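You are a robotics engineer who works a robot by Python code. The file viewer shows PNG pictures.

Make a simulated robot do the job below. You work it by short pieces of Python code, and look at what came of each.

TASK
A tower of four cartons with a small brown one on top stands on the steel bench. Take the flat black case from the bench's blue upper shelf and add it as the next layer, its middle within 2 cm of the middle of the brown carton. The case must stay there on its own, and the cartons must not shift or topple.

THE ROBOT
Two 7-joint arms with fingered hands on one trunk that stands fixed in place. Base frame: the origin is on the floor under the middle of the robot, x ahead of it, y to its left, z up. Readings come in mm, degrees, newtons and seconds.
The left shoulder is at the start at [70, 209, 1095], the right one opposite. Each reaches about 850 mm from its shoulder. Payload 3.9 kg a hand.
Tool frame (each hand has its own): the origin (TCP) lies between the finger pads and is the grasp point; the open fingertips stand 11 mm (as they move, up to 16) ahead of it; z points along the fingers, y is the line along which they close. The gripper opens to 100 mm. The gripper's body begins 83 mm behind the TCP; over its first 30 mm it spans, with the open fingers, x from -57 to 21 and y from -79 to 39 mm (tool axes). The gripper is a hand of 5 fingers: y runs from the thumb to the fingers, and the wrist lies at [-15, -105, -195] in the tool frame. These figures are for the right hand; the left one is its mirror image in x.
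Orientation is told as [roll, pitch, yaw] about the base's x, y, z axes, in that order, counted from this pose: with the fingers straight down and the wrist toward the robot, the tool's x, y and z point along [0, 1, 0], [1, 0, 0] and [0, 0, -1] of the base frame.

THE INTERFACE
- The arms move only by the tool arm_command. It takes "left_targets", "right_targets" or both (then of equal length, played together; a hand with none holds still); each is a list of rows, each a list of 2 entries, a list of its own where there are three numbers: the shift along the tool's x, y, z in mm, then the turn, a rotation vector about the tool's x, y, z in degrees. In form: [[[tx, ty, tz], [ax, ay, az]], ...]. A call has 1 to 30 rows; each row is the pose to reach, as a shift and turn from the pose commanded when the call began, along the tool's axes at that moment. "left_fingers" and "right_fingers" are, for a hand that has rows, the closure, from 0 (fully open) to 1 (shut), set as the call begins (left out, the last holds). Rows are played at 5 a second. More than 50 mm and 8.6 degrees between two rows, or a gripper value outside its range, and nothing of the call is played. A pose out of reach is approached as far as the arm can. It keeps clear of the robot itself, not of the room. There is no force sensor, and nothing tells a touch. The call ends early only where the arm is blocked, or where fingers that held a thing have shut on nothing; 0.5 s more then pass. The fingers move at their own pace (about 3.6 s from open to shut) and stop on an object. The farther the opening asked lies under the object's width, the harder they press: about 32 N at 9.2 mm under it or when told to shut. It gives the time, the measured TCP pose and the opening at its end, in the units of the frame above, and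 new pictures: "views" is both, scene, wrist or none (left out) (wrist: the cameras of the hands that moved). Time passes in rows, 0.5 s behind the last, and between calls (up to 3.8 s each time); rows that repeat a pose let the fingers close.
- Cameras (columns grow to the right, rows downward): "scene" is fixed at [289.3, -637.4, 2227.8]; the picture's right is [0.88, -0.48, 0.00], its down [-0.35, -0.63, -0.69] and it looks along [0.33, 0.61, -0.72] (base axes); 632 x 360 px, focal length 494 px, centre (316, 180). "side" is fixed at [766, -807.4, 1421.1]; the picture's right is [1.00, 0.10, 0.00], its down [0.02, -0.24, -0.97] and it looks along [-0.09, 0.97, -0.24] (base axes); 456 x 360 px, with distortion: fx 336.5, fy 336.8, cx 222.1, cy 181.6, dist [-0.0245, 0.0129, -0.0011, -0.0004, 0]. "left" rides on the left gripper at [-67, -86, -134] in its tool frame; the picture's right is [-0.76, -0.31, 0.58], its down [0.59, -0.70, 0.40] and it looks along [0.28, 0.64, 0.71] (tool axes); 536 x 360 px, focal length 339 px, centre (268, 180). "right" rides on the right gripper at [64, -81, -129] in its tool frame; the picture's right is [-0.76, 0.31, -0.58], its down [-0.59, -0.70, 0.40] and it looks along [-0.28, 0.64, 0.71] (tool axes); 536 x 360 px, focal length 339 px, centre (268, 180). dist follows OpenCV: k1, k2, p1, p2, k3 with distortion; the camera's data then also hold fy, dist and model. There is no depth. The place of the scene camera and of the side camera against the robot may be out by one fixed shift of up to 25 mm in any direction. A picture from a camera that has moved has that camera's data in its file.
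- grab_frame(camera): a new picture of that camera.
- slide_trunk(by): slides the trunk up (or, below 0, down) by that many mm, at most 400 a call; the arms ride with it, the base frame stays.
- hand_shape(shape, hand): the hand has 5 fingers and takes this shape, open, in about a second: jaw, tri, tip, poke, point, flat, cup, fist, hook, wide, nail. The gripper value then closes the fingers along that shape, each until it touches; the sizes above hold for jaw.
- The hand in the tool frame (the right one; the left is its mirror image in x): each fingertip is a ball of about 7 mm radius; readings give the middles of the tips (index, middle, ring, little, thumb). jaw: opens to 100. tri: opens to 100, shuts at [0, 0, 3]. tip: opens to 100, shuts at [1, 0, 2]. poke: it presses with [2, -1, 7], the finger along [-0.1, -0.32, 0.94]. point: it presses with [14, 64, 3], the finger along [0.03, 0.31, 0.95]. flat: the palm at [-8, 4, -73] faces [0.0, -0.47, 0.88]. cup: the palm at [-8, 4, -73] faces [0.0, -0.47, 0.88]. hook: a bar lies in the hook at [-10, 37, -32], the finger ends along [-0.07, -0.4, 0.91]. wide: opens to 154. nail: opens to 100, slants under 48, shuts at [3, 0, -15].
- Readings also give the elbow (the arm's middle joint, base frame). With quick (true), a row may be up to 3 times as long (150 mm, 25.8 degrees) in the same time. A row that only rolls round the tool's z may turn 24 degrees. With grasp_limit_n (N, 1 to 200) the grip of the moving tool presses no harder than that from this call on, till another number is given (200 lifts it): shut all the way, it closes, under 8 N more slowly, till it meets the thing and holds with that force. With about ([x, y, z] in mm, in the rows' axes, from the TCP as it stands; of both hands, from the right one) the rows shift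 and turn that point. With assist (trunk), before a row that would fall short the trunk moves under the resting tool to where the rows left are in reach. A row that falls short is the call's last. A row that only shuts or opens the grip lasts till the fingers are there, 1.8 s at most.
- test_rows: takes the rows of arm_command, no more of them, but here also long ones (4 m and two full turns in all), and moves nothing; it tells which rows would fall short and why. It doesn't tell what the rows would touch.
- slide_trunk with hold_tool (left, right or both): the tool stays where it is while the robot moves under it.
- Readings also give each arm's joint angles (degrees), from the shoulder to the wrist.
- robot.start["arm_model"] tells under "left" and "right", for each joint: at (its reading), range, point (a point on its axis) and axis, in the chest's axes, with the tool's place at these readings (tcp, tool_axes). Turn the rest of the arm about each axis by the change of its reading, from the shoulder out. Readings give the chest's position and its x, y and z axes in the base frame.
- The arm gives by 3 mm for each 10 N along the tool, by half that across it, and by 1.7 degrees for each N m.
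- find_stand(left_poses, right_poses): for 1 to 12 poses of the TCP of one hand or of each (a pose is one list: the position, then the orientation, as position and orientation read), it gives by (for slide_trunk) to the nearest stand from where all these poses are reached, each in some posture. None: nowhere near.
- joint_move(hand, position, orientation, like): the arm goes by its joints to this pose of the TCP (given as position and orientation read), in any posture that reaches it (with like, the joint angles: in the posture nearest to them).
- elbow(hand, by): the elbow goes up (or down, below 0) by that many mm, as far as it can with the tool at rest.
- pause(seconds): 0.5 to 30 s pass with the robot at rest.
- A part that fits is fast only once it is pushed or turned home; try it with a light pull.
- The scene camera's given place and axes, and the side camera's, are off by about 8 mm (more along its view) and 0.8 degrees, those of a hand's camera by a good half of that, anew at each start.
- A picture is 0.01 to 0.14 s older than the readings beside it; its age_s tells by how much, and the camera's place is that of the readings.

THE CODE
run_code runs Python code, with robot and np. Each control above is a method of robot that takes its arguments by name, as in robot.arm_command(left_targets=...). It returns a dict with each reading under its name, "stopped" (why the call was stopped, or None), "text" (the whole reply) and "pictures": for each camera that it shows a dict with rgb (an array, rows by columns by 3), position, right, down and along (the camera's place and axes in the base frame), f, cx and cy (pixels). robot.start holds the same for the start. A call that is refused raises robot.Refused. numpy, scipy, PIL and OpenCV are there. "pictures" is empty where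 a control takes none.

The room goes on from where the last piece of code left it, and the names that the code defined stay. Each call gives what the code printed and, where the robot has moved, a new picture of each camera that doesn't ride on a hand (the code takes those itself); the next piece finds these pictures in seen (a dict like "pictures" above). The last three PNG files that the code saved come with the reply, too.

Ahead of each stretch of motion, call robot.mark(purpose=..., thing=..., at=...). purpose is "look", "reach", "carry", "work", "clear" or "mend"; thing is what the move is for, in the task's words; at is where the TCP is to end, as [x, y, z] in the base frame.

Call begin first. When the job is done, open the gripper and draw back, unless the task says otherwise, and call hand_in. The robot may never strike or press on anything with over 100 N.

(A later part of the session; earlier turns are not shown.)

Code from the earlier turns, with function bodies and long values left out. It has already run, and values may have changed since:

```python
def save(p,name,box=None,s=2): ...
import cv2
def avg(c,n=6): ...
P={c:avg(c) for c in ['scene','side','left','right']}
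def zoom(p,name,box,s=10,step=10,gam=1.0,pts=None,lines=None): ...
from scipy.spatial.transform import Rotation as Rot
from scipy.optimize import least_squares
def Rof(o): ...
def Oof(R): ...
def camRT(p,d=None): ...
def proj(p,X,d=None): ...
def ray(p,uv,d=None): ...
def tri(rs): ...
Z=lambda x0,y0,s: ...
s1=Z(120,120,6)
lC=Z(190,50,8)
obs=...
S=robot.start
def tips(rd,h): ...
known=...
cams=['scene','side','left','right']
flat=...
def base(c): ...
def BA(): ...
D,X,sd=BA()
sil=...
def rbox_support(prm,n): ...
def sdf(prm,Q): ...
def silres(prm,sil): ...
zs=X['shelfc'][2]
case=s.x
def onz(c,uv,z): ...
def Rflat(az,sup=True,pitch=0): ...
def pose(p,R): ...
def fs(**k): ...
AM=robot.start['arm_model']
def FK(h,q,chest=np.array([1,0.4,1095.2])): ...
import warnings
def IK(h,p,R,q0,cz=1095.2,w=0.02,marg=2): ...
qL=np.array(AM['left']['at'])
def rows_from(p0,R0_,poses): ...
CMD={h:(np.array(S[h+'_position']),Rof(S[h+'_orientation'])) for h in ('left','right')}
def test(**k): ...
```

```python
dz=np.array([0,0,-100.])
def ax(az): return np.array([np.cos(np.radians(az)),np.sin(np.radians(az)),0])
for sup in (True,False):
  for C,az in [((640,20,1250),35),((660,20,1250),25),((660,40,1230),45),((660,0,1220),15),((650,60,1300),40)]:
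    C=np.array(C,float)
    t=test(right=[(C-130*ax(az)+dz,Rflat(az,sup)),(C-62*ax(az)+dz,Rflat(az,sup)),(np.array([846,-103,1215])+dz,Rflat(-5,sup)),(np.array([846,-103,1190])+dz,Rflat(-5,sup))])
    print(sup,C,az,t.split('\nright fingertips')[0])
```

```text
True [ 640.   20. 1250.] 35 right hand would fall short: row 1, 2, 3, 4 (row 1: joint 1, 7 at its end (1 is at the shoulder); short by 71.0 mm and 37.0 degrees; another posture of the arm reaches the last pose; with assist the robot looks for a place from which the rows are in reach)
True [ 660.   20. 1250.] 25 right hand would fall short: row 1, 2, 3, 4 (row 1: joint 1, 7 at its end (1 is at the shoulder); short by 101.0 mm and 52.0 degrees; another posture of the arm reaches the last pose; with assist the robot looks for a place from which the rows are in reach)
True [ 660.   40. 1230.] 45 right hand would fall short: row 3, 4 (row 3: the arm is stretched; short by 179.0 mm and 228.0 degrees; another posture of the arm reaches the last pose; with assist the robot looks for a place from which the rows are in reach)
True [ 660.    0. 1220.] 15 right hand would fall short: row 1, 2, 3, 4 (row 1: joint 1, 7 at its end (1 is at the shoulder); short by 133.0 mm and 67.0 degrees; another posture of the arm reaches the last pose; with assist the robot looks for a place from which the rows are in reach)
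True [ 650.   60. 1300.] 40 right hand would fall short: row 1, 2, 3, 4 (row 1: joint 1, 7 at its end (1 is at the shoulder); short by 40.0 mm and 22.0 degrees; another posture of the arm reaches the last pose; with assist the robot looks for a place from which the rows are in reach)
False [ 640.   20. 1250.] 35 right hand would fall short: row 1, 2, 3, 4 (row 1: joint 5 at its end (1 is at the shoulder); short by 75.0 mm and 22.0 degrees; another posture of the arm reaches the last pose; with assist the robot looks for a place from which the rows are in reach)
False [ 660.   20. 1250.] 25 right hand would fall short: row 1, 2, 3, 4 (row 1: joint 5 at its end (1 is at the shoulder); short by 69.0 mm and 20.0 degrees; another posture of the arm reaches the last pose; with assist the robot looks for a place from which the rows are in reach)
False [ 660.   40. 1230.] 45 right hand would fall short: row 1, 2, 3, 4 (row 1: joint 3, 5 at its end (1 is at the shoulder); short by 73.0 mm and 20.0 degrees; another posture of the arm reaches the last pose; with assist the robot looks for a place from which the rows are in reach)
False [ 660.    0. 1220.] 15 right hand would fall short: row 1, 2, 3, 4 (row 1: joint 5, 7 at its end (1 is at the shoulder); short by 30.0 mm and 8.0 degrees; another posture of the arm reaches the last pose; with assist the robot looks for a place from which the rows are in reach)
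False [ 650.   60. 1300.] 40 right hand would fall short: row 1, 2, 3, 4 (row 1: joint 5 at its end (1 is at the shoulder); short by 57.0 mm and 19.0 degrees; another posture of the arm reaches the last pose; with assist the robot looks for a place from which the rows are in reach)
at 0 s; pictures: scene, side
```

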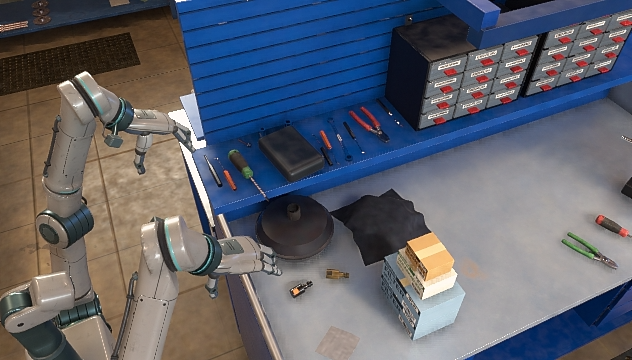

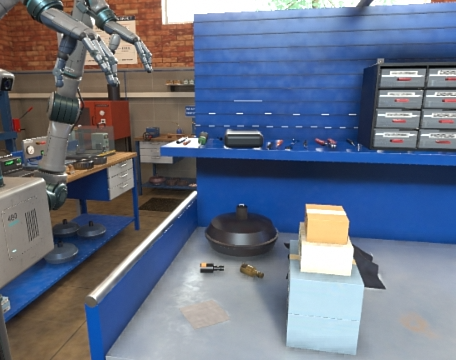

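```python
rng=np.random.default_rng(0)
def IKe(h,p,R,q0,q3,cz=1195.2):
    rg=np.array(AM[h]['range']); ch=np.array([1,0.4,cz])
    def f(q):
        t,Rq,_=FK(h,q,ch)
        return np.r_[t-p,200*Rot.from_matrix(Rq@R.T).as_rotvec(),(q[2]-q3)]
    s=least_squares(f,q0,method='lm'); q=(s.x+180)%360-180
    return q,np.linalg.norm(s.fun),bool(np.all(q>rg[:,0])&np.all(q<rg[:,1])),FK(h,q,ch)[2]
C=np.array([650,20,1250.]);az=35
for sup in (True,False):
  for nm,p,R in [('pre',C-130*ax(az),Rflat(az,sup)),('ho',C-62*ax(az),Rflat(az,sup)),('place',np.array([846,-103,1190.]),Rflat(-5,sup))]:
    for q3 in (20,60,90):
        got=[]
        for k in range(10):
            q0=np.r_[110,10,q3,50,rng.uniform(-150,150,3)]
            q,e,ok,pts=IKe('right',p,R,q0,q3)
            if e<1 and q[3]>10 and abs(q[1])<90 and not any(np.abs(q-g).max()<3 for g in got):
                got.append(q); print(sup,nm,q,ok,'elbow',pts[3])
```

```text
True pre [-179.5   22.9   20.   124.1   -7.5  -15.9  170.4] False elbow [  96.4 -311.1 1464.8]
True pre [-179.5   22.9   20.   124.1  164.4   15.9  -17.5] False elbow [  96.4 -311.2 1464.8]
True pre [ 146.    56.1   60.   124.1  -71.7  -50.9 -129. ] True elbow [ 185.  -433.2 1337.8]
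True pre [146.   56.1  60.  124.1  81.5  50.9  24.2] True elbow [ 185.  -433.3 1337.7]
True pre [ 117.8   60.2   90.   124.1  -76.3  -67.  -124.1] True elbow [ 220.5 -443.6 1273.9]
True pre [117.7  60.2  90.  124.1  67.1  67.   19.3] True elbow [ 220.4 -443.7 1273.8]
True ho [ 171.8    7.9   20.   111.  -158.5   17.   -47.2] False elbow [ 139.4 -238.  1475.1]
True ho [171.8   7.9  20.  111.   30.  -17.  141.4] False elbow [ 139.5 -238.1 1475.1]
True ho [ 140.7   42.7   60.   111.   -71.6  -44.7 -131.3] True elbow [ 227.4 -385.  1363.2]
True ho [140.7  42.8  60.  111.   85.1  44.7  25.4] True elbow [ 227.4 -385.1 1363.1]
True ho [ 114.    47.9   90.   111.   -79.9  -64.9 -125.5] True elbow [ 267.6 -402.2 1282.7]
True ho [114.   47.9  90.  111.   64.8  64.9  19.3] True elbow [ 267.6 -402.3 1282.6]
True place [ 121.1   -6.1   20.    41.   -36.5  -40.6 -127.4] True elbow [ 329.8 -167.6 1318.7]
True place [121.1  -6.1  20.   41.1 122.5  40.6  31.7] True elbow [ 329.8 -167.7 1318.8]
True place [ 110.9    6.1   60.    41.   -78.3  -55.7 -116. ] True elbow [ 346.5 -213.3 1284.6]
True place [110.9   6.1  60.   41.1  72.1  55.7  34.4] True elbow [ 346.5 -213.5 1284.6]
True place [99.7  9.1 90.  41.1 41.6 67.1 27.3] True elbow [ 356.  -224.6 1244.2]
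True place [  99.8    9.1   90.    41.1 -101.7  -67.1 -116. ] True elbow [ 356.  -224.4 1244.2]
False pre [145.   35.   20.  128.7 -81.1 102.2 -46.2] True elbow [ 232.5 -365.3 1377.3]
False pre [ 145.    35.    20.   128.7  162.5 -102.2 -162.6] True elbow [ 232.6 -365.2 1377.3]
False pre [109.6  63.6  60.  128.7 134.  -68.3 166.5] True elbow [ 218.1 -455.1 1232. ]
False pre [109.6  63.7  60.  128.7 -83.5  68.3 -50.9] True elbow [ 218.  -455.2 1232. ]
False pre [ 81.1  66.9  90.  128.7 126.3 -56.4 157.5] True elbow [ 209.5 -461.8 1173.5]
False pre [ 81.1  66.9  90.  128.7 -83.7  56.4 -52.5] True elbow [ 209.5 -461.8 1173.5]
False ho [141.3  15.5  20.  115.3 -70.9 108.4 -39. ] True elbow [ 267.9 -275.7 1396.7]
False ho [ 141.3   15.5   20.   115.3  178.6 -108.4 -149.6] False elbow [ 268.  -275.6 1396.6]
False ho [109.5  48.9  60.  115.3 140.  -72.3 170.6] True elbow [ 272.7 -408.6 1250.9]
False ho [109.5  48.9  60.  115.3 -80.1  72.3 -49.5] True elbow [ 272.6 -408.7 1250.9]
False ho [ 82.4  53.6  90.  115.3 -82.2  55.7 -52.5] True elbow [ 264.2 -422.6 1169.4]
False ho [ 82.4  53.6  90.  115.3 127.4 -55.7 157.1] True elbow [ 264.3 -422.5 1169.4]
False place [102.6  -2.3  20.   45.6 -26.7  83.9 -45.5] True elbow [ 357.6 -186.6 1231. ]
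False place [ 102.6   -2.3   20.    45.5 -158.3  -83.9 -177.1] False elbow [ 357.6 -186.5 1230.8]
False place [ 91.4  11.1  60.   45.6 -58.8  77.5 -58.3] True elbow [ 359.  -238.5 1187.6]
False place [ 91.4  11.1  60.   45.5 164.9 -77.5 165.4] False elbow [ 359.  -238.4 1187.5]
False place [ 79.2  14.3  90.   45.5 137.3 -67.6 154.2] True elbow [ 352.5 -250.6 1141.6]
False place [ 79.2  14.3  90.   45.6 -79.7  67.6 -62.9] True elbow [ 352.5 -250.7 1141.6]
at 0 s; pictures: none, as the robot has not moved
```

```python
robot.mark(purpose='reach',thing='flat black case',at=[715,289,1278])
r=robot.slide_trunk(by=100,hold_tool='both'); print(r['text'])
r=robot.hand_shape(shape='wide',hand='left'); print(r['text'])
last=r
```

```text
t: 2.0
left_position: [384.9, 197.9, 1486.3]
left_orientation: [0.0, -0.1, 6.4]
left_opening: 99.7
left_shape: jaw
left_fingertips: [[-6.1, 55.3, 0.2], [11.8, 57.7, 3.5], [28.4, 57.4, -0.2], [43.1, 53.5, -20.9], [-0.8, -58.0, 3.4]]
left_joint angles: [169.3, 38.9, 70.9, 76.0, -10.5, -139.2, 93.4]
left_elbow: [122.4, 369.7, 1432.1]
right_position: [415.9, -119.3, 1436.3]
right_orientation: [0.0, 0.0, 6.2]
right_opening: 99.7
right_shape: jaw
right_fingertips: [[6.7, 55.4, 0.8], [-11.1, 56.5, 4.3], [-27.6, 56.6, 0.4], [-42.8, 52.9, -21.7], [-1.0, -58.6, 2.7]]
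right_joint angles: [169.6, 35.2, 63.7, 84.2, -16.9, -112.5, 74.3]
right_elbow: [130.4, -351.1, 1438.9]
trunk travel left (down, up): [-837.0, 3.0]
chest position: [-1.2, 1.1, 1195.0]
chest axes: [[1.0, 0.0, 0.0], [0.0, 1.0, 0.0], [0.0, 0.0, 1.0]]
t: 2.9
left_position: [384.9, 197.7, 1486.8]
left_orientation: [0.0, 0.0, 6.4]
left_opening: 152.8
left_shape: wide
left_fingertips: [[-5.6, 82.4, -20.1], [10.6, 83.4, -15.6], [27.8, 81.7, -16.8], [47.0, 74.2, -40.2], [-0.3, -85.0, -13.2]]
left_joint angles: [169.3, 38.7, 70.9, 75.8, -10.4, -139.3, 93.4]
left_elbow: [123.3, 366.5, 1428.6]
right_position: [415.9, -119.3, 1436.8]
right_orientation: [0.0, 0.0, 6.2]
right_opening: 99.7
right_shape: jaw
right_fingertips: [[6.7, 55.4, 0.8], [-11.1, 56.5, 4.3], [-27.6, 56.6, 0.4], [-42.8, 52.9, -21.7], [-1.0, -58.6, 2.7]]
right_joint angles: [169.6, 35.1, 63.7, 84.0, -16.8, -112.6, 74.2]
right_elbow: [130.4, -351.1, 1438.9]
trunk travel left (down, up): [-837.0, 3.0]
chest position: [-1.2, 1.1, 1194.9]
chest axes: [[1.0, 0.0, 0.0], [0.0, 1.0, 0.0], [0.0, 0.0, 1.0]]
at 3 s; pictures: scene, side
```

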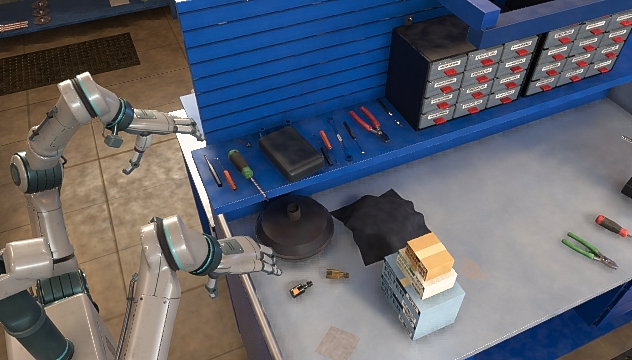

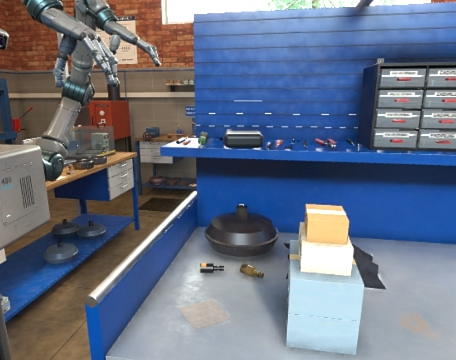

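```python
from scipy.spatial.transform import Slerp
def sync(r,hs=('left','right')):
    for h in hs: CMD[h]=(np.array(r[h+'_position']),Rof(r[h+'_orientation']))
sync(last)
def ease(n): 
    u=np.arange(1,n+1)/n; return 0.7*(u*u*(3-2*u))+0.3*u
def seg(a,b,n):
    sl=Slerp([0,1],Rot.from_matrix([a[1],b[1]]))
    return [(np.array(a[0])+(np.array(b[0],float)-a[0])*u,sl(min(u,1)).as_matrix()) for u in ease(n)]
def go(left=None,right=None,**k):
    global last
    a={}
    if left: a['left_targets']=rows_from(*CMD['left'],left)
    if right: a['right_targets']=rows_from(*CMD['right'],right)
    r=robot.arm_command(**a,**k); last=r
    for h,v in (('left',left),('right',right)):
        if v:
            CMD[h]=(np.array(v[-1][0],float),v[-1][1])
            print(h,'pos',r[h+'_position'],'err',np.array(r[h+'_position'])-CMD[h][0],'rot err',Rot.from_matrix(Rof(r[h+'_orientation'])@CMD[h][1].T).as_rotvec(degrees=True),'open',r[h+'_opening'],'\n tips',r[h+'_fingertips'],'\n q',r[h+'_joint angles'],'elbow',r[h+'_elbow'])
    print('t',r['t'],'stopped',r['stopped'],'chest',r['chest position'])
    return r
pre=(np.array([709,287,1325.]),Rof([0,-8,4.3]))
path=seg(CMD['left'],pre,13)
print(test(left=path+[(np.array([715,287,1272.]),Rof([0,0,4.3]))]))
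r=go(left=path,left_fingers=0.1)
P['left#1']=avg('left',4); P['side#1']=avg('side',4); P['scene#1']=avg('scene',4)
def outline(prm,c):
    n=rng.normal(size=(6000,3)); n/=np.linalg.norm(n,axis=1)[:,None]
    uv=proj(P[c],rbox_support(prm,n),D[base(c)]).astype(np.float32)
    h=cv2.convexHull(uv)[:,0]; return [(h[i-1],h[i]) for i in range(len(h))]
zoom(P['left#1'],'a.png',(0,0,536,360),3,step=20,gam=0.7,lines=outline(case,'left#1'),pts=proj(P['left#1'],tips(r,'left'),D['left']))
zoom(P['side#1'],'b.png',(180,70,310,170),8,gam=0.7,lines=outline(case,'side#1'),pts=proj(P['side'],tips(r,'left'),D['side']))
zoom(P['scene#1'],'c.png',(220,90,360,200),8,gam=0.7,lines=outline(case,'scene#1'),pts=proj(P['scene'],tips(r,'left'),D['scene']))
```

```text
every row is in reach
left fingertips at the last pose, as now bent (base frame): [[797.0, 287.0, 1292.0], [797.0, 304.0, 1287.0], [795.0, 321.0, 1289.0], [785.0, 340.0, 1312.0], [630.0, 281.0, 1285.0]]
left pos [708.6, 286.3, 1325.7] err [-0.4 -0.7  0.7] rot err [-0.2  0.1  0.2] open 137.3 
 tips [[-6.3, 75.2, -12.9], [11.4, 77.2, -9.5], [27.6, 77.6, -12.0], [45.0, 70.8, -34.9], [1.0, -77.4, -8.3]] 
 q [124.6, 32.5, 82.2, 45.7, -63.6, -89.6, 43.9] elbow [287.4, 337.4, 1339.7]
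t 6.0 stopped None chest [0.4, 0.5, 1195.9]
at 6 s; pictures: scene, side, a.png, b.png, c.png
```

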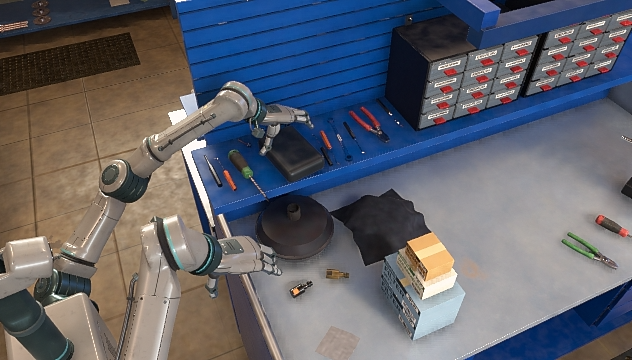

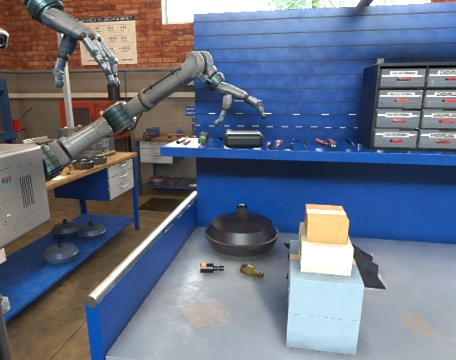

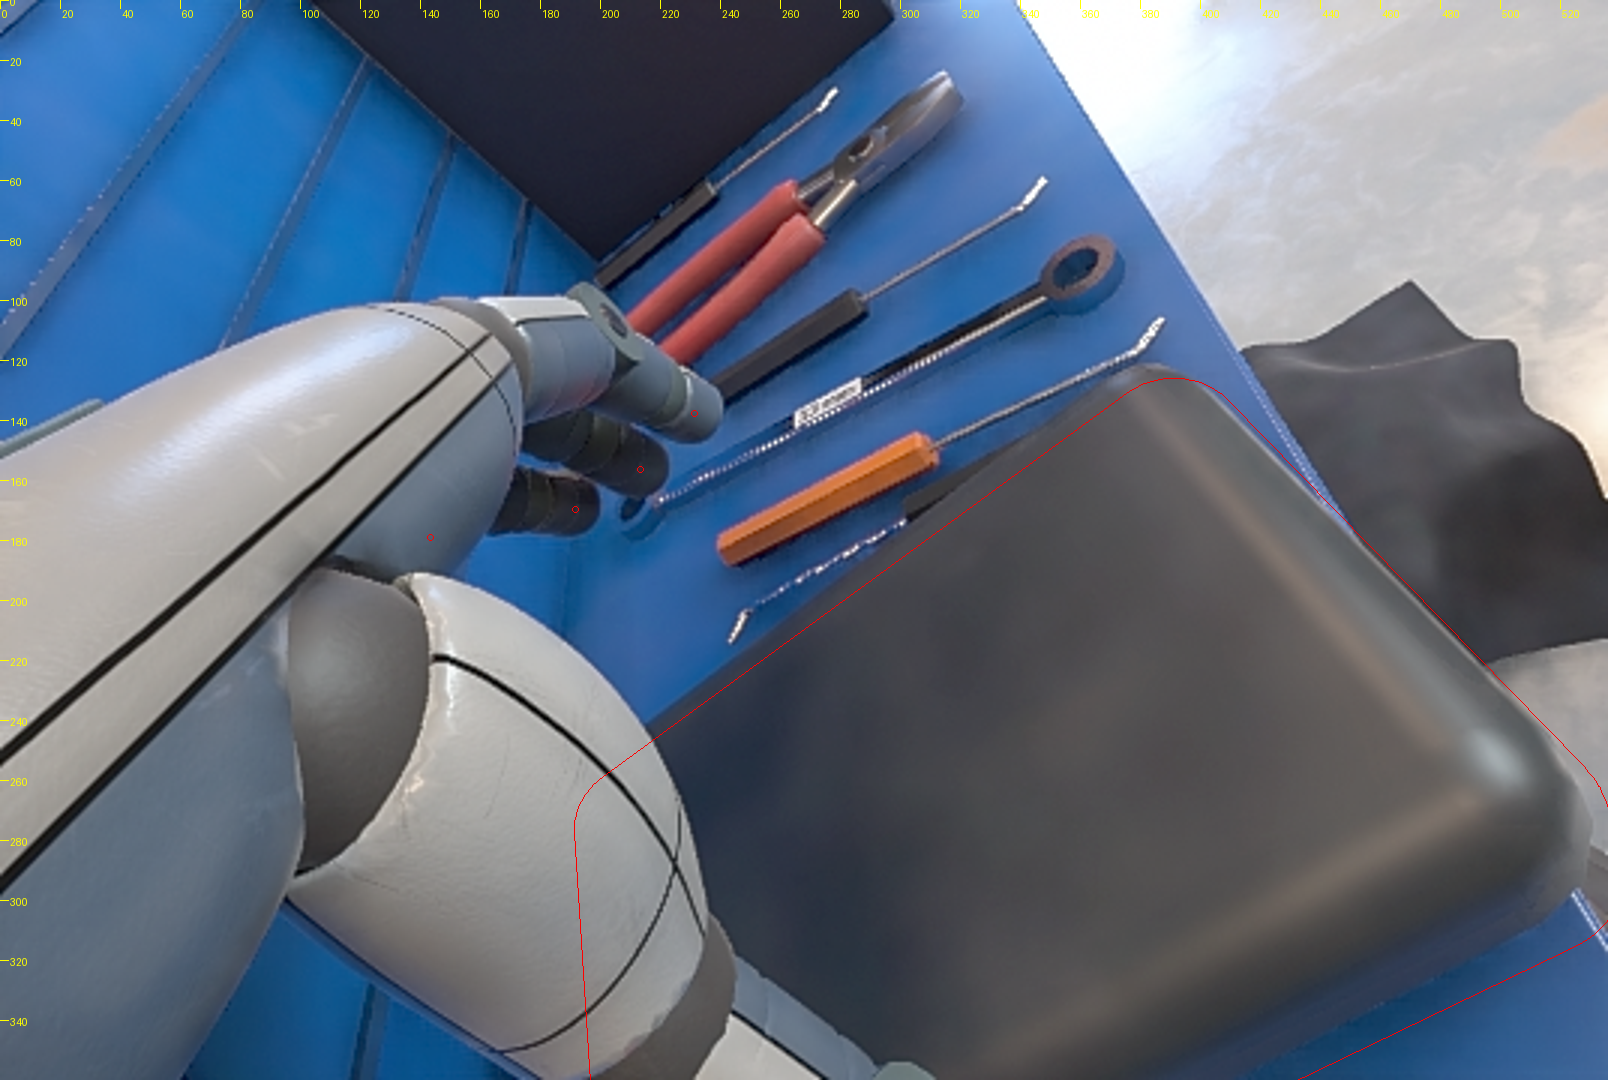

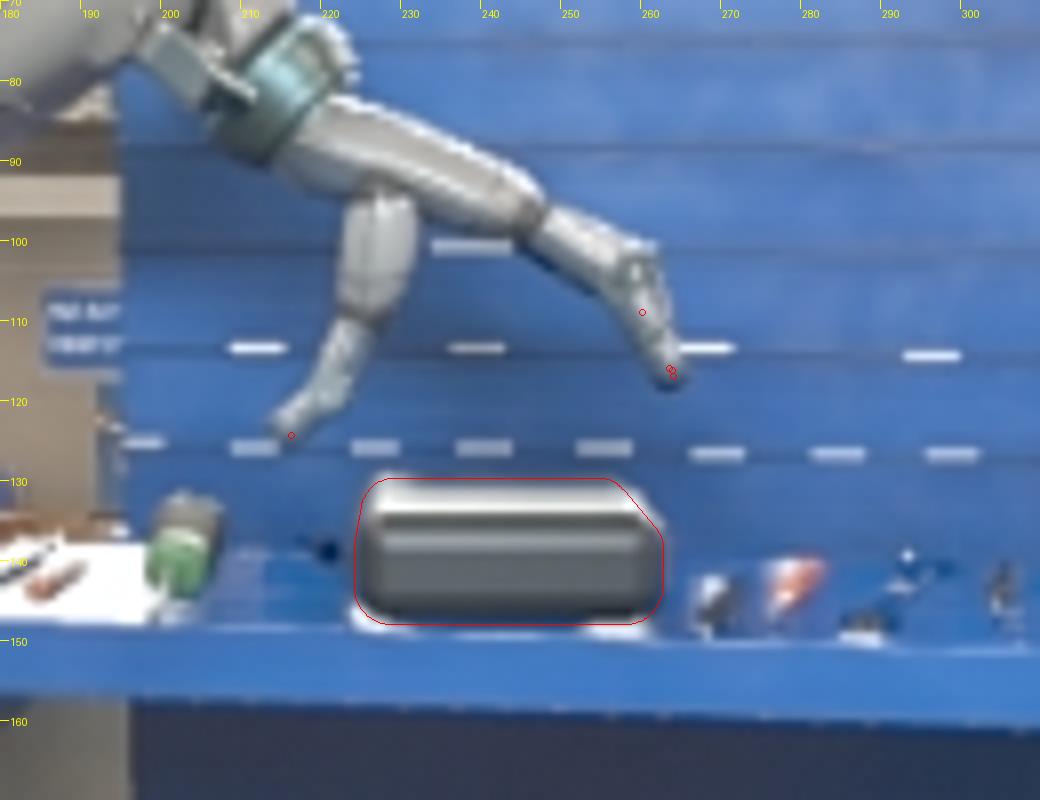

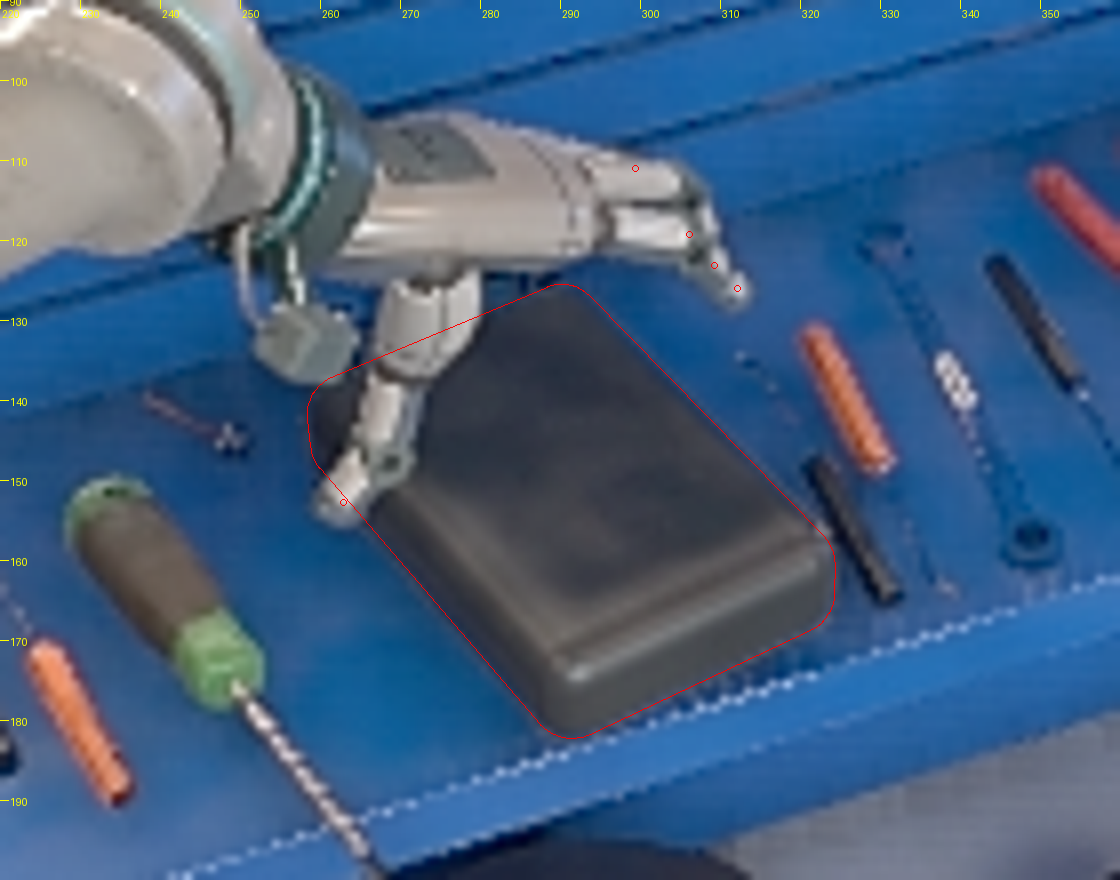

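```python
l3=Z(0,0,3); d3=Z(180,70,8); s3=Z(220,90,8)
T1=tips(last,'left')
obs['or2a']['left#1']=l3(928,450); obs['or2b']['left#1']=l3(724,551); obs['cloth2']['left#1']=None; del obs['cloth2']['left#1']
print(proj(P['left#1'],X['cloth2'],D['left'])*3)
obs['cloth2']['left#1']=l3(1410,281)
obs['ring']={'left#1':l3(1079,265),'scene':s3(1031,538),'left':lC(716,33)}
obs['blk2']={'left#1':l3(860,301),'scene':s3(1076,388),'left':lC(460,73)}
known+=[('side',T1[4],d3(286,426),0.7),('side',T1[1],d3(668,374),0.8),('scene',T1[4],s3(340,502),0.7),('scene',T1[0],s3(733,290),0.7),
 ('left#1',T1[0],l3(694,414),1.5),('left#1',T1[1],l3(640,468),1.5)]
D,X,sd=BA()
for c in cams: print(c,np.round(D[c],2).tolist(),sd[0][c])
print(np.mean([X[k] for k in flat[0]],0),X['shelfc'],X['pap1'])
for k in ['or2a','or2b','ring','blk2','cloth2']: print(k,X[k],[np.round(proj(P[c],X[k],D[base(c)])-uv,1).tolist() for c,uv in obs[k].items()])
for c,Xk,uv,s in known[-6:]: print(c,proj(P[c],Xk,D[base(c)])-uv)
sil['left#1']=[l3(*q) for q in [(650,722),(750,643),(850,568),(1000,455),(1100,383),(1140,364),(1180,369),(1215,394),(1300,478),(1400,579),(1500,681),(1560,755),(1592,825),(1580,880),(1535,925),(1400,991),(1260,1062)]]
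zs=X['shelfc'][2]
s=least_squares(lambda p:np.r_[silres(p,sil)/0.6,(p[2]-zs)/1.5],case)
case=s.x; print(case, np.sqrt(np.diag(np.linalg.inv(s.jac.T@s.jac)))); print(silres(case,sil))
zoom(P['left#1'],'a.png',(200,100,536,360),4,step=20,gam=0.6,lines=outline(case,'left#1'))
```

```text
[1055.1  511.5]
scene [-5.0, 4.64, 21.84, 0.42, 0.18, 0.44] [3.1 2.9 2.8 0.1 0.1 0.1]
side [-8.27, 13.89, 9.84, 0.15, -0.11, -0.13] [3.2 2.9 2.9 0.2 0.2 0.1]
left [-1.05, -0.78, 5.49, 0.51, -0.29, -0.23] [0.6 0.5 1.5 0.1 0.1 0.1]
right [-1.85, 0.96, -18.99, 0.15, 0.12, -0.04] [0.9 0.8 1.6 0.1 0.1 0.1]
[ 910.9 -108.4 1171.5] [ 462.6  223.5 1256.1] [660.  -44.6 902.2]
or2a [ 831.5  270.2 1263.8] [[-0.2, -0.5], [0.2, 0.1], [0.6, -0.5], [0.1, 0.1]]
or2b [ 845.   342.4 1265.9] [[0.0, -0.0], [0.0, -0.1], [-0.0, 0.0]]
ring [ 858.3  210.  1264.8] [[0.3, 0.1], [0.3, -0.3], [-0.6, -0.0]]
blk2 [ 915.7  272.7 1263.7] [[0.4, -0.0], [0.1, -0.8], [-0.3, 0.2]]
cloth2 [ 865.3  134.  1180.8] [[-27.5, 6.0], [36.2, -0.1], [-0.2, 0.1]]
side [0.  1.3]
side [-0.   0.7]
scene [-0.1  0.8]
scene [0.  0.8]
left#1 [-0.2 -0.7]
left#1 [-0.1 -0.1]
[ 718.5  289.8 1257.6  117.   178.4   44.4    4.6   15.3] [0.4 0.6 0.5 0.8 1.3 0.9 0.2 0.7]
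[-0.1 -0.1 -0.2  0.2  0.4 -0.2 -0.3 -0.4 -0.4 -0.2 -0.6 -0.4  0.1  0.3  0.3  0.3  0.4  0.7  0.5  0.1 -0.2  0.1  0.4  0.1  0.3 -0.2 -0.6 -0.8  0.6
  0.  -0.3 -0.5 -0.8 -0.6 -0.8 -1.1 -0.6  0.3 -0.6 -0.7 -0.6 -0.7 -0.8 -0.8 -0.8 -0.2  0.8 -0.2 -0.  -0.  -0.1  0.5  0.7  0.3  0.1 -0.1 -0.4  0.8
  0.8  0.8 -0.1  0.4 -0.1 -0.3  0.3  0.4  0.3 -0.7  0.2 -0.6  0.2 -0.2 -0.1]
at 6 s; pictures: a.png
```

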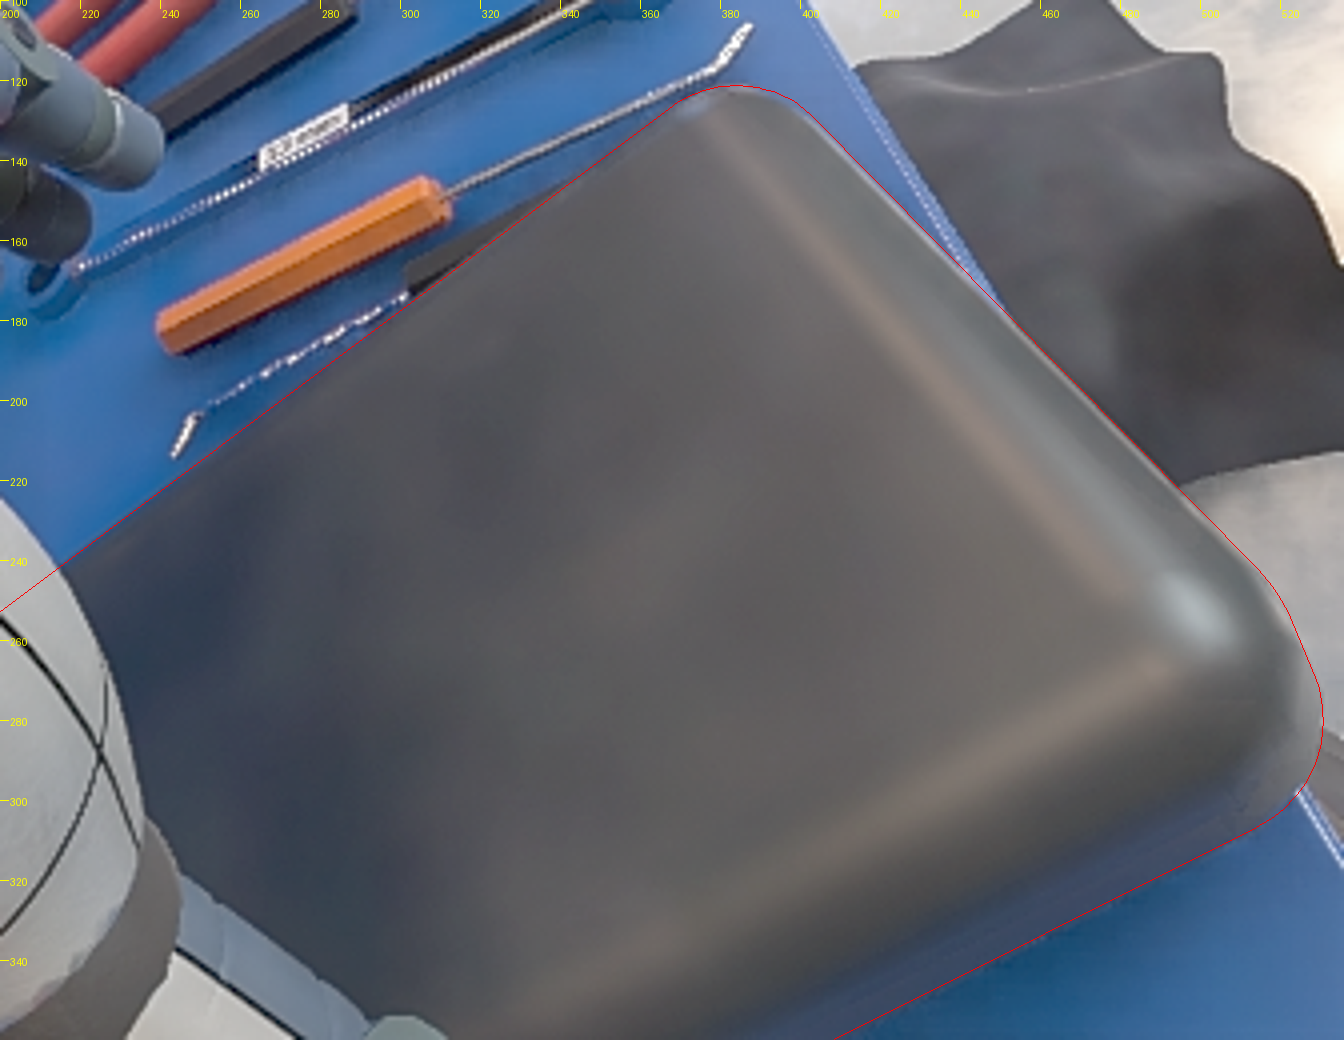

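```python
obs['cloth3']['left#1']=obs['cloth2'].pop('left#1')
D,X,sd=BA()
for c in cams: print(c,np.round(D[c],2).tolist(),sd[0][c])
print(np.mean([X[k] for k in flat[0]],0),X['shelfc'],X['pap1'])
for k in ['cloth3']: print(k,X[k],[np.round(proj(P[c],X[k],D[base(c)])-uv,1).tolist() for c,uv in obs[k].items()])
zs=X['shelfc'][2]
s=least_squares(lambda p:np.r_[silres(p,sil)/0.6,(p[2]-zs)/1.5],case); case=s.x; print(case)
pL,RL=np.array(last['left_position']),Rof(last['left_orientation'])
for nm,a,b in [('tip',d3(286,426),s3(340,502)),('ip',d3(332,392),s3(390,458)),('mcp',d3(362,322),s3(402,368))]:
    Q=tri([ray(P['side'],a,D['side']),ray(P['scene'],b,D['scene'])]); print(nm,Q,(Q-pL)@RL)
zoom(P['side#1'],'b.png',(205,85,275,135),16,step=5)
zoom(P['scene#1'],'c.png',(245,110,300,165),16,step=5)
```

```text
scene [-5.03, 1.8, 18.68, 0.29, 0.21, 0.37] [3.1 2.8 2.8 0.1 0.1 0.1]
side [-5.51, 14.92, 6.03, 0.13, -0.22, -0.12] [3.2 2.9 2.8 0.2 0.2 0.1]
left [-0.89, -1.02, 4.48, 0.45, -0.32, -0.24] [0.6 0.5 1.4 0.1 0.1 0.1]
right [-2.29, 1.25, -19.56, 0.17, 0.18, -0.24] [0.9 0.8 1.6 0.1 0.1 0.1]
[ 913.4 -108.3 1169.8] [ 462.6  223.7 1255.1] [660.9 -45.4 899.5]
cloth3 [1126.    48.3  901.6] [[0.1, -0.0], [-0.0, -0.1], [0.1, 0.1]]
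[ 718.7  289.6 1257.5  118.3  179.2   43.9    4.6   15.6]
tip [ 631.5  280.4 1326.7] [  0.2 -76.5 -11.7]
ip [ 649.9  278.2 1340.3] [ -3.6 -56.6 -22.5]
mcp [ 660.9  287.8 1367.3] [  5.  -41.3 -47.7]
at 6 s; pictures: b.png, c.png
```

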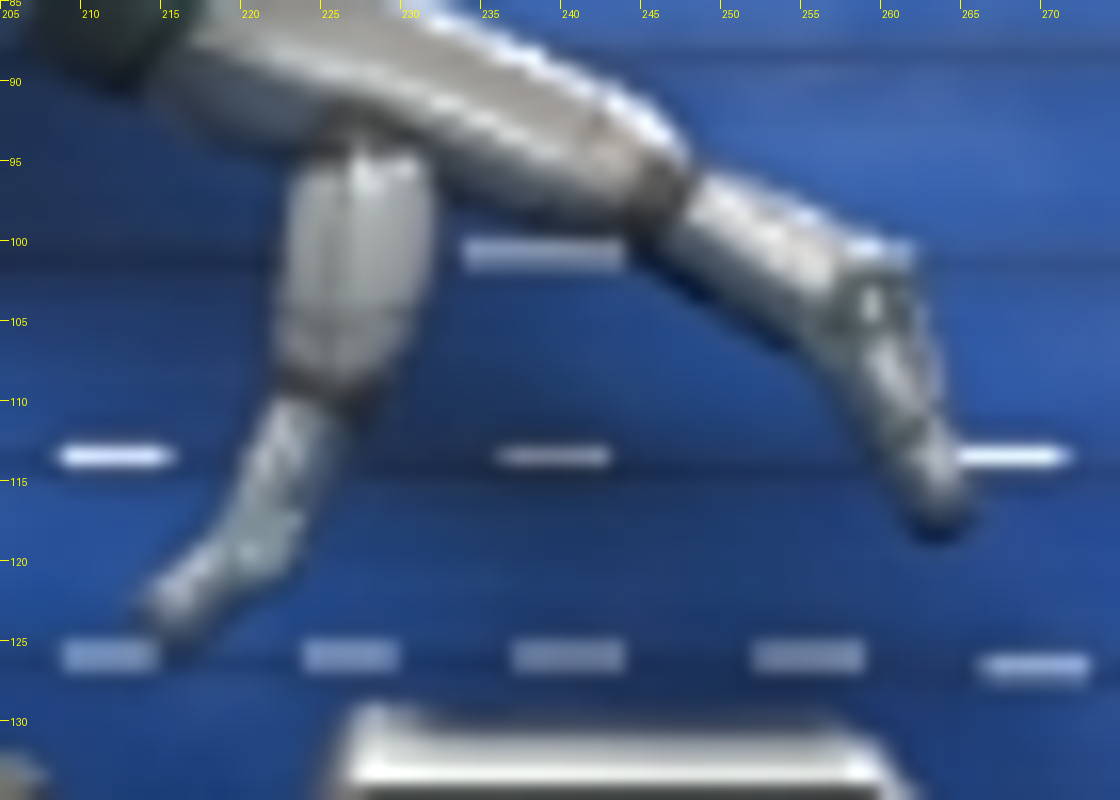

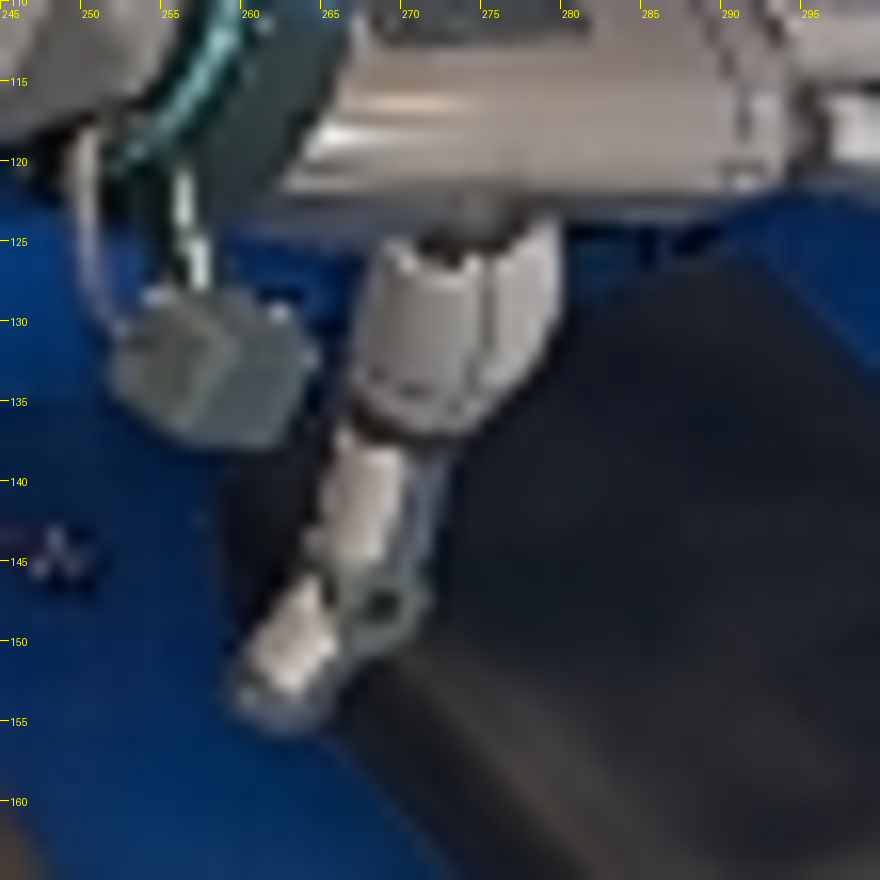

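```python
yawC=case[6]; wv=ax(yawC); lv=ax(yawC+90)
Rg=Rof([0,-2,yawC])
g=np.array([case[0],case[1],0])-10*wv-2*lv
robot.mark(purpose='reach',thing='flat black case',at=[float(g[0]),float(g[1]),1264])
p1=(g+[0,0,1293],Rg)
print(test(left=seg(CMD['left'],p1,4)))
r=go(left=seg(CMD['left'],p1,4),left_fingers=0.0)
P['left#2']=avg('left',4); P['side#2']=avg('side',4); P['scene#2']=avg('scene',4)
def section(prm,c,off=0):
    a=np.linspace(0,2*np.pi,73)+0.01
    n=np.cos(a)[:,None]*ax(prm[6])+np.sin(a)[:,None]*np.array([0,0,1.])
    cx,cy,zb,W,L,H,yaw,rr=prm
    Q=np.array([cx,cy,zb+H/2])+off*ax(yaw+90)+(np.sign(np.cos(a))*(W/2-rr))[:,None]*ax(yaw)+(np.sign(np.sin(a))*(H/2-rr))[:,None]*np.array([0,0,1.])+rr*n
    uv=proj(P[c],Q,D[base(c)]); return [(uv[i-1],uv[i]) for i in range(len(uv))]
zoom(P['left#2'],'a.png',(0,0,536,360),2,step=20,gam=0.7,lines=outline(case,'left#2'))
zoom(P['side#2'],'b.png',(205,100,275,155),16,step=5,lines=section(case,'side#2'),pts=proj(P['side'],tips(r,'left'),D['side']))
zoom(P['scene#2'],'c.png',(245,115,330,185),13,step=5,lines=section(case,'scene#2'),pts=proj(P['scene'],tips(r,'left'),D['scene']))
```

```text
every row is in reach
left fingertips at the last pose, as now bent (base frame): [[784.0, 287.0, 1309.0], [784.0, 304.0, 1305.0], [783.0, 321.0, 1308.0], [775.0, 338.0, 1331.0], [632.0, 281.0, 1300.0]]
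left pos [709.3, 287.2, 1291.8] err [ 0.4  0.4 -1.2] rot err [ 0.2  0.  -0.2] open 154.0 
 tips [[-6.0, 81.7, -20.0], [11.1, 83.7, -15.7], [27.7, 83.1, -19.6], [46.8, 77.1, -43.0], [0.0, -85.4, -13.9]] 
 q [121.3, 30.3, 83.6, 41.6, -61.4, -94.3, 43.6] elbow [298.1, 331.4, 1328.2]
t 7.2 stopped None chest [0.5, 1.0, 1194.9]
at 7 s; pictures: scene, side, a.png, b.png, c.png
```

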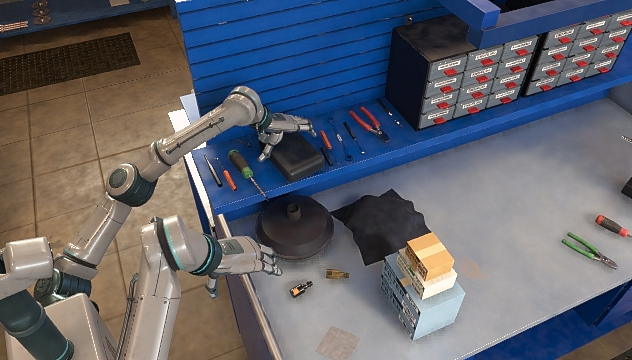

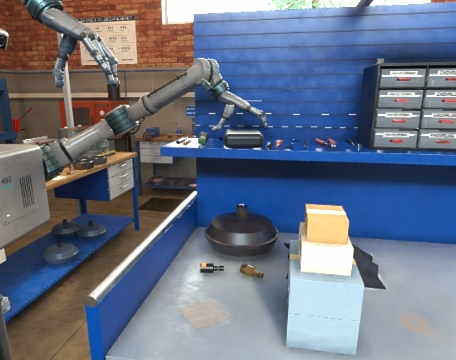

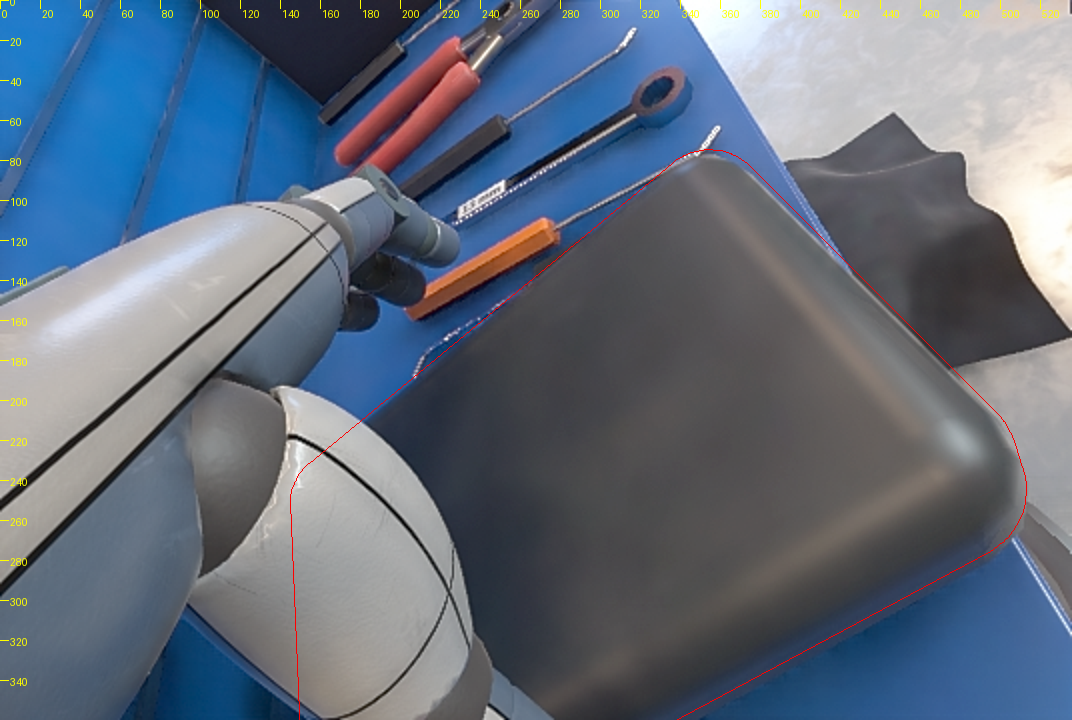

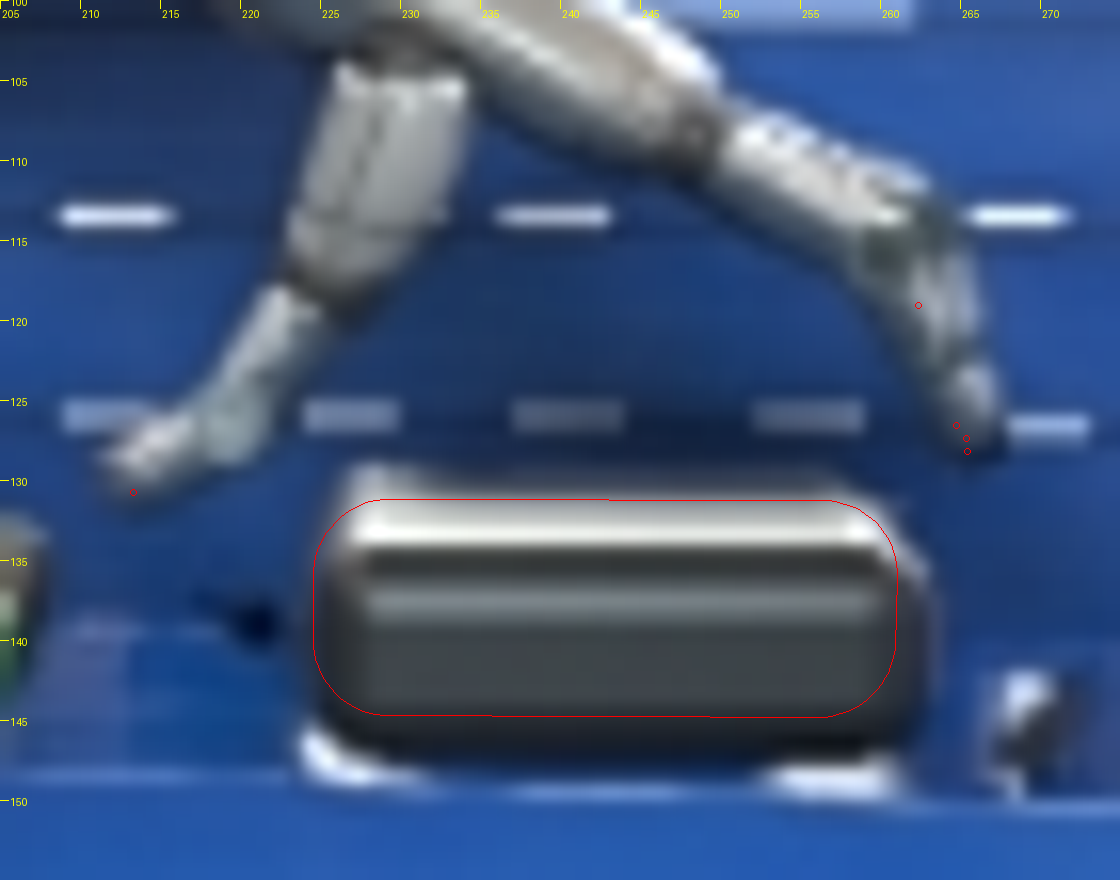

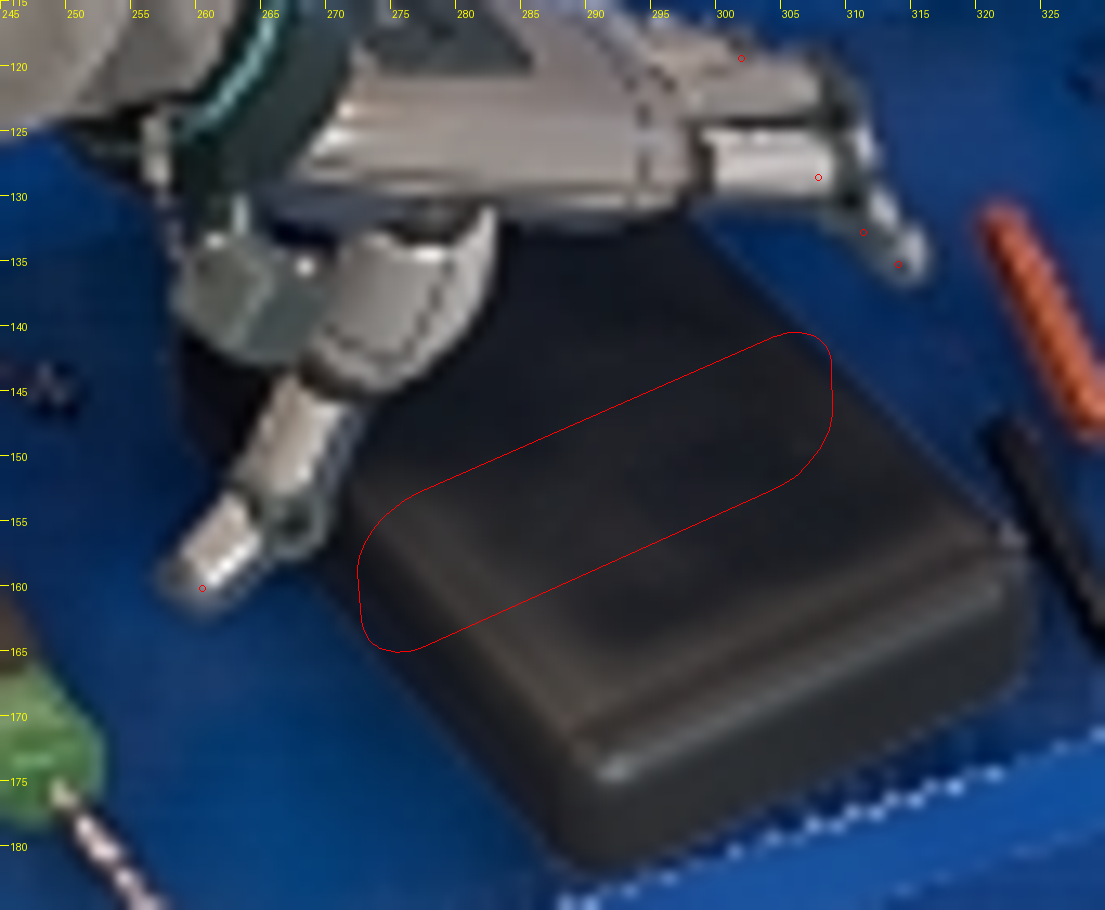

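```python
Rg=Rof([0,-4,yawC])
p2=(g-1.5*wv+[0,0,1266],Rg)
r=go(left=seg(CMD['left'],p2,4))
r=go(left=[p2],left_fingers=0.3)
def snap(n,cs=('left','side','scene')):
    for c in cs: P[f'{c}#{n}']=avg(c,4)
snap(3)
zoom(P['left#3'],'a.png',(0,0,536,360),2,step=20,gam=0.7,lines=outline(case,'left#3'))
zoom(P['side#3'],'b.png',(205,100,275,155),16,step=5,lines=section(case,'side#2'),pts=proj(P['side'],tips(r,'left'),D['side']))
zoom(P['scene#3'],'c.png',(245,115,330,185),13,step=5,lines=outline(case,'scene#2'),pts=proj(P['scene'],tips(r,'left'),D['scene']))
```

```text
left pos [706.4, 287.1, 1268.1] err [-1.   0.4  2.1] rot err [-0.2 -0.  -0.1] open 153.9 
 tips [[-5.4, 84.8, -21.5], [11.1, 83.7, -15.7], [27.8, 85.0, -20.7], [46.8, 77.1, -43.0], [0.0, -85.4, -13.9]] 
 q [120.8, 36.7, 81.4, 53.1, -64.5, -88.6, 46.9] elbow [287.5, 356.5, 1318.5]
t 8.5 stopped None chest [-0.9, -1.1, 1195.4]
left pos [705.8, 286.6, 1269.2] err [-1.6 -0.1  3.2] rot err [-0.1 -0.1 -0. ] open 150.9 
 tips [[-6.1, 82.4, -20.3], [10.5, 82.6, -15.5], [27.8, 84.0, -19.5], [45.9, 71.1, -35.8], [0.0, -83.2, -12.7]] 
 q [120.9, 37.1, 81.3, 53.9, -64.8, -88.2, 47.3] elbow [283.7, 359.0, 1318.4]
t 9.4 stopped None chest [-1.4, -1.2, 1195.3]
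at 9 s; pictures: scene, side, a.png, b.png, c.png
```

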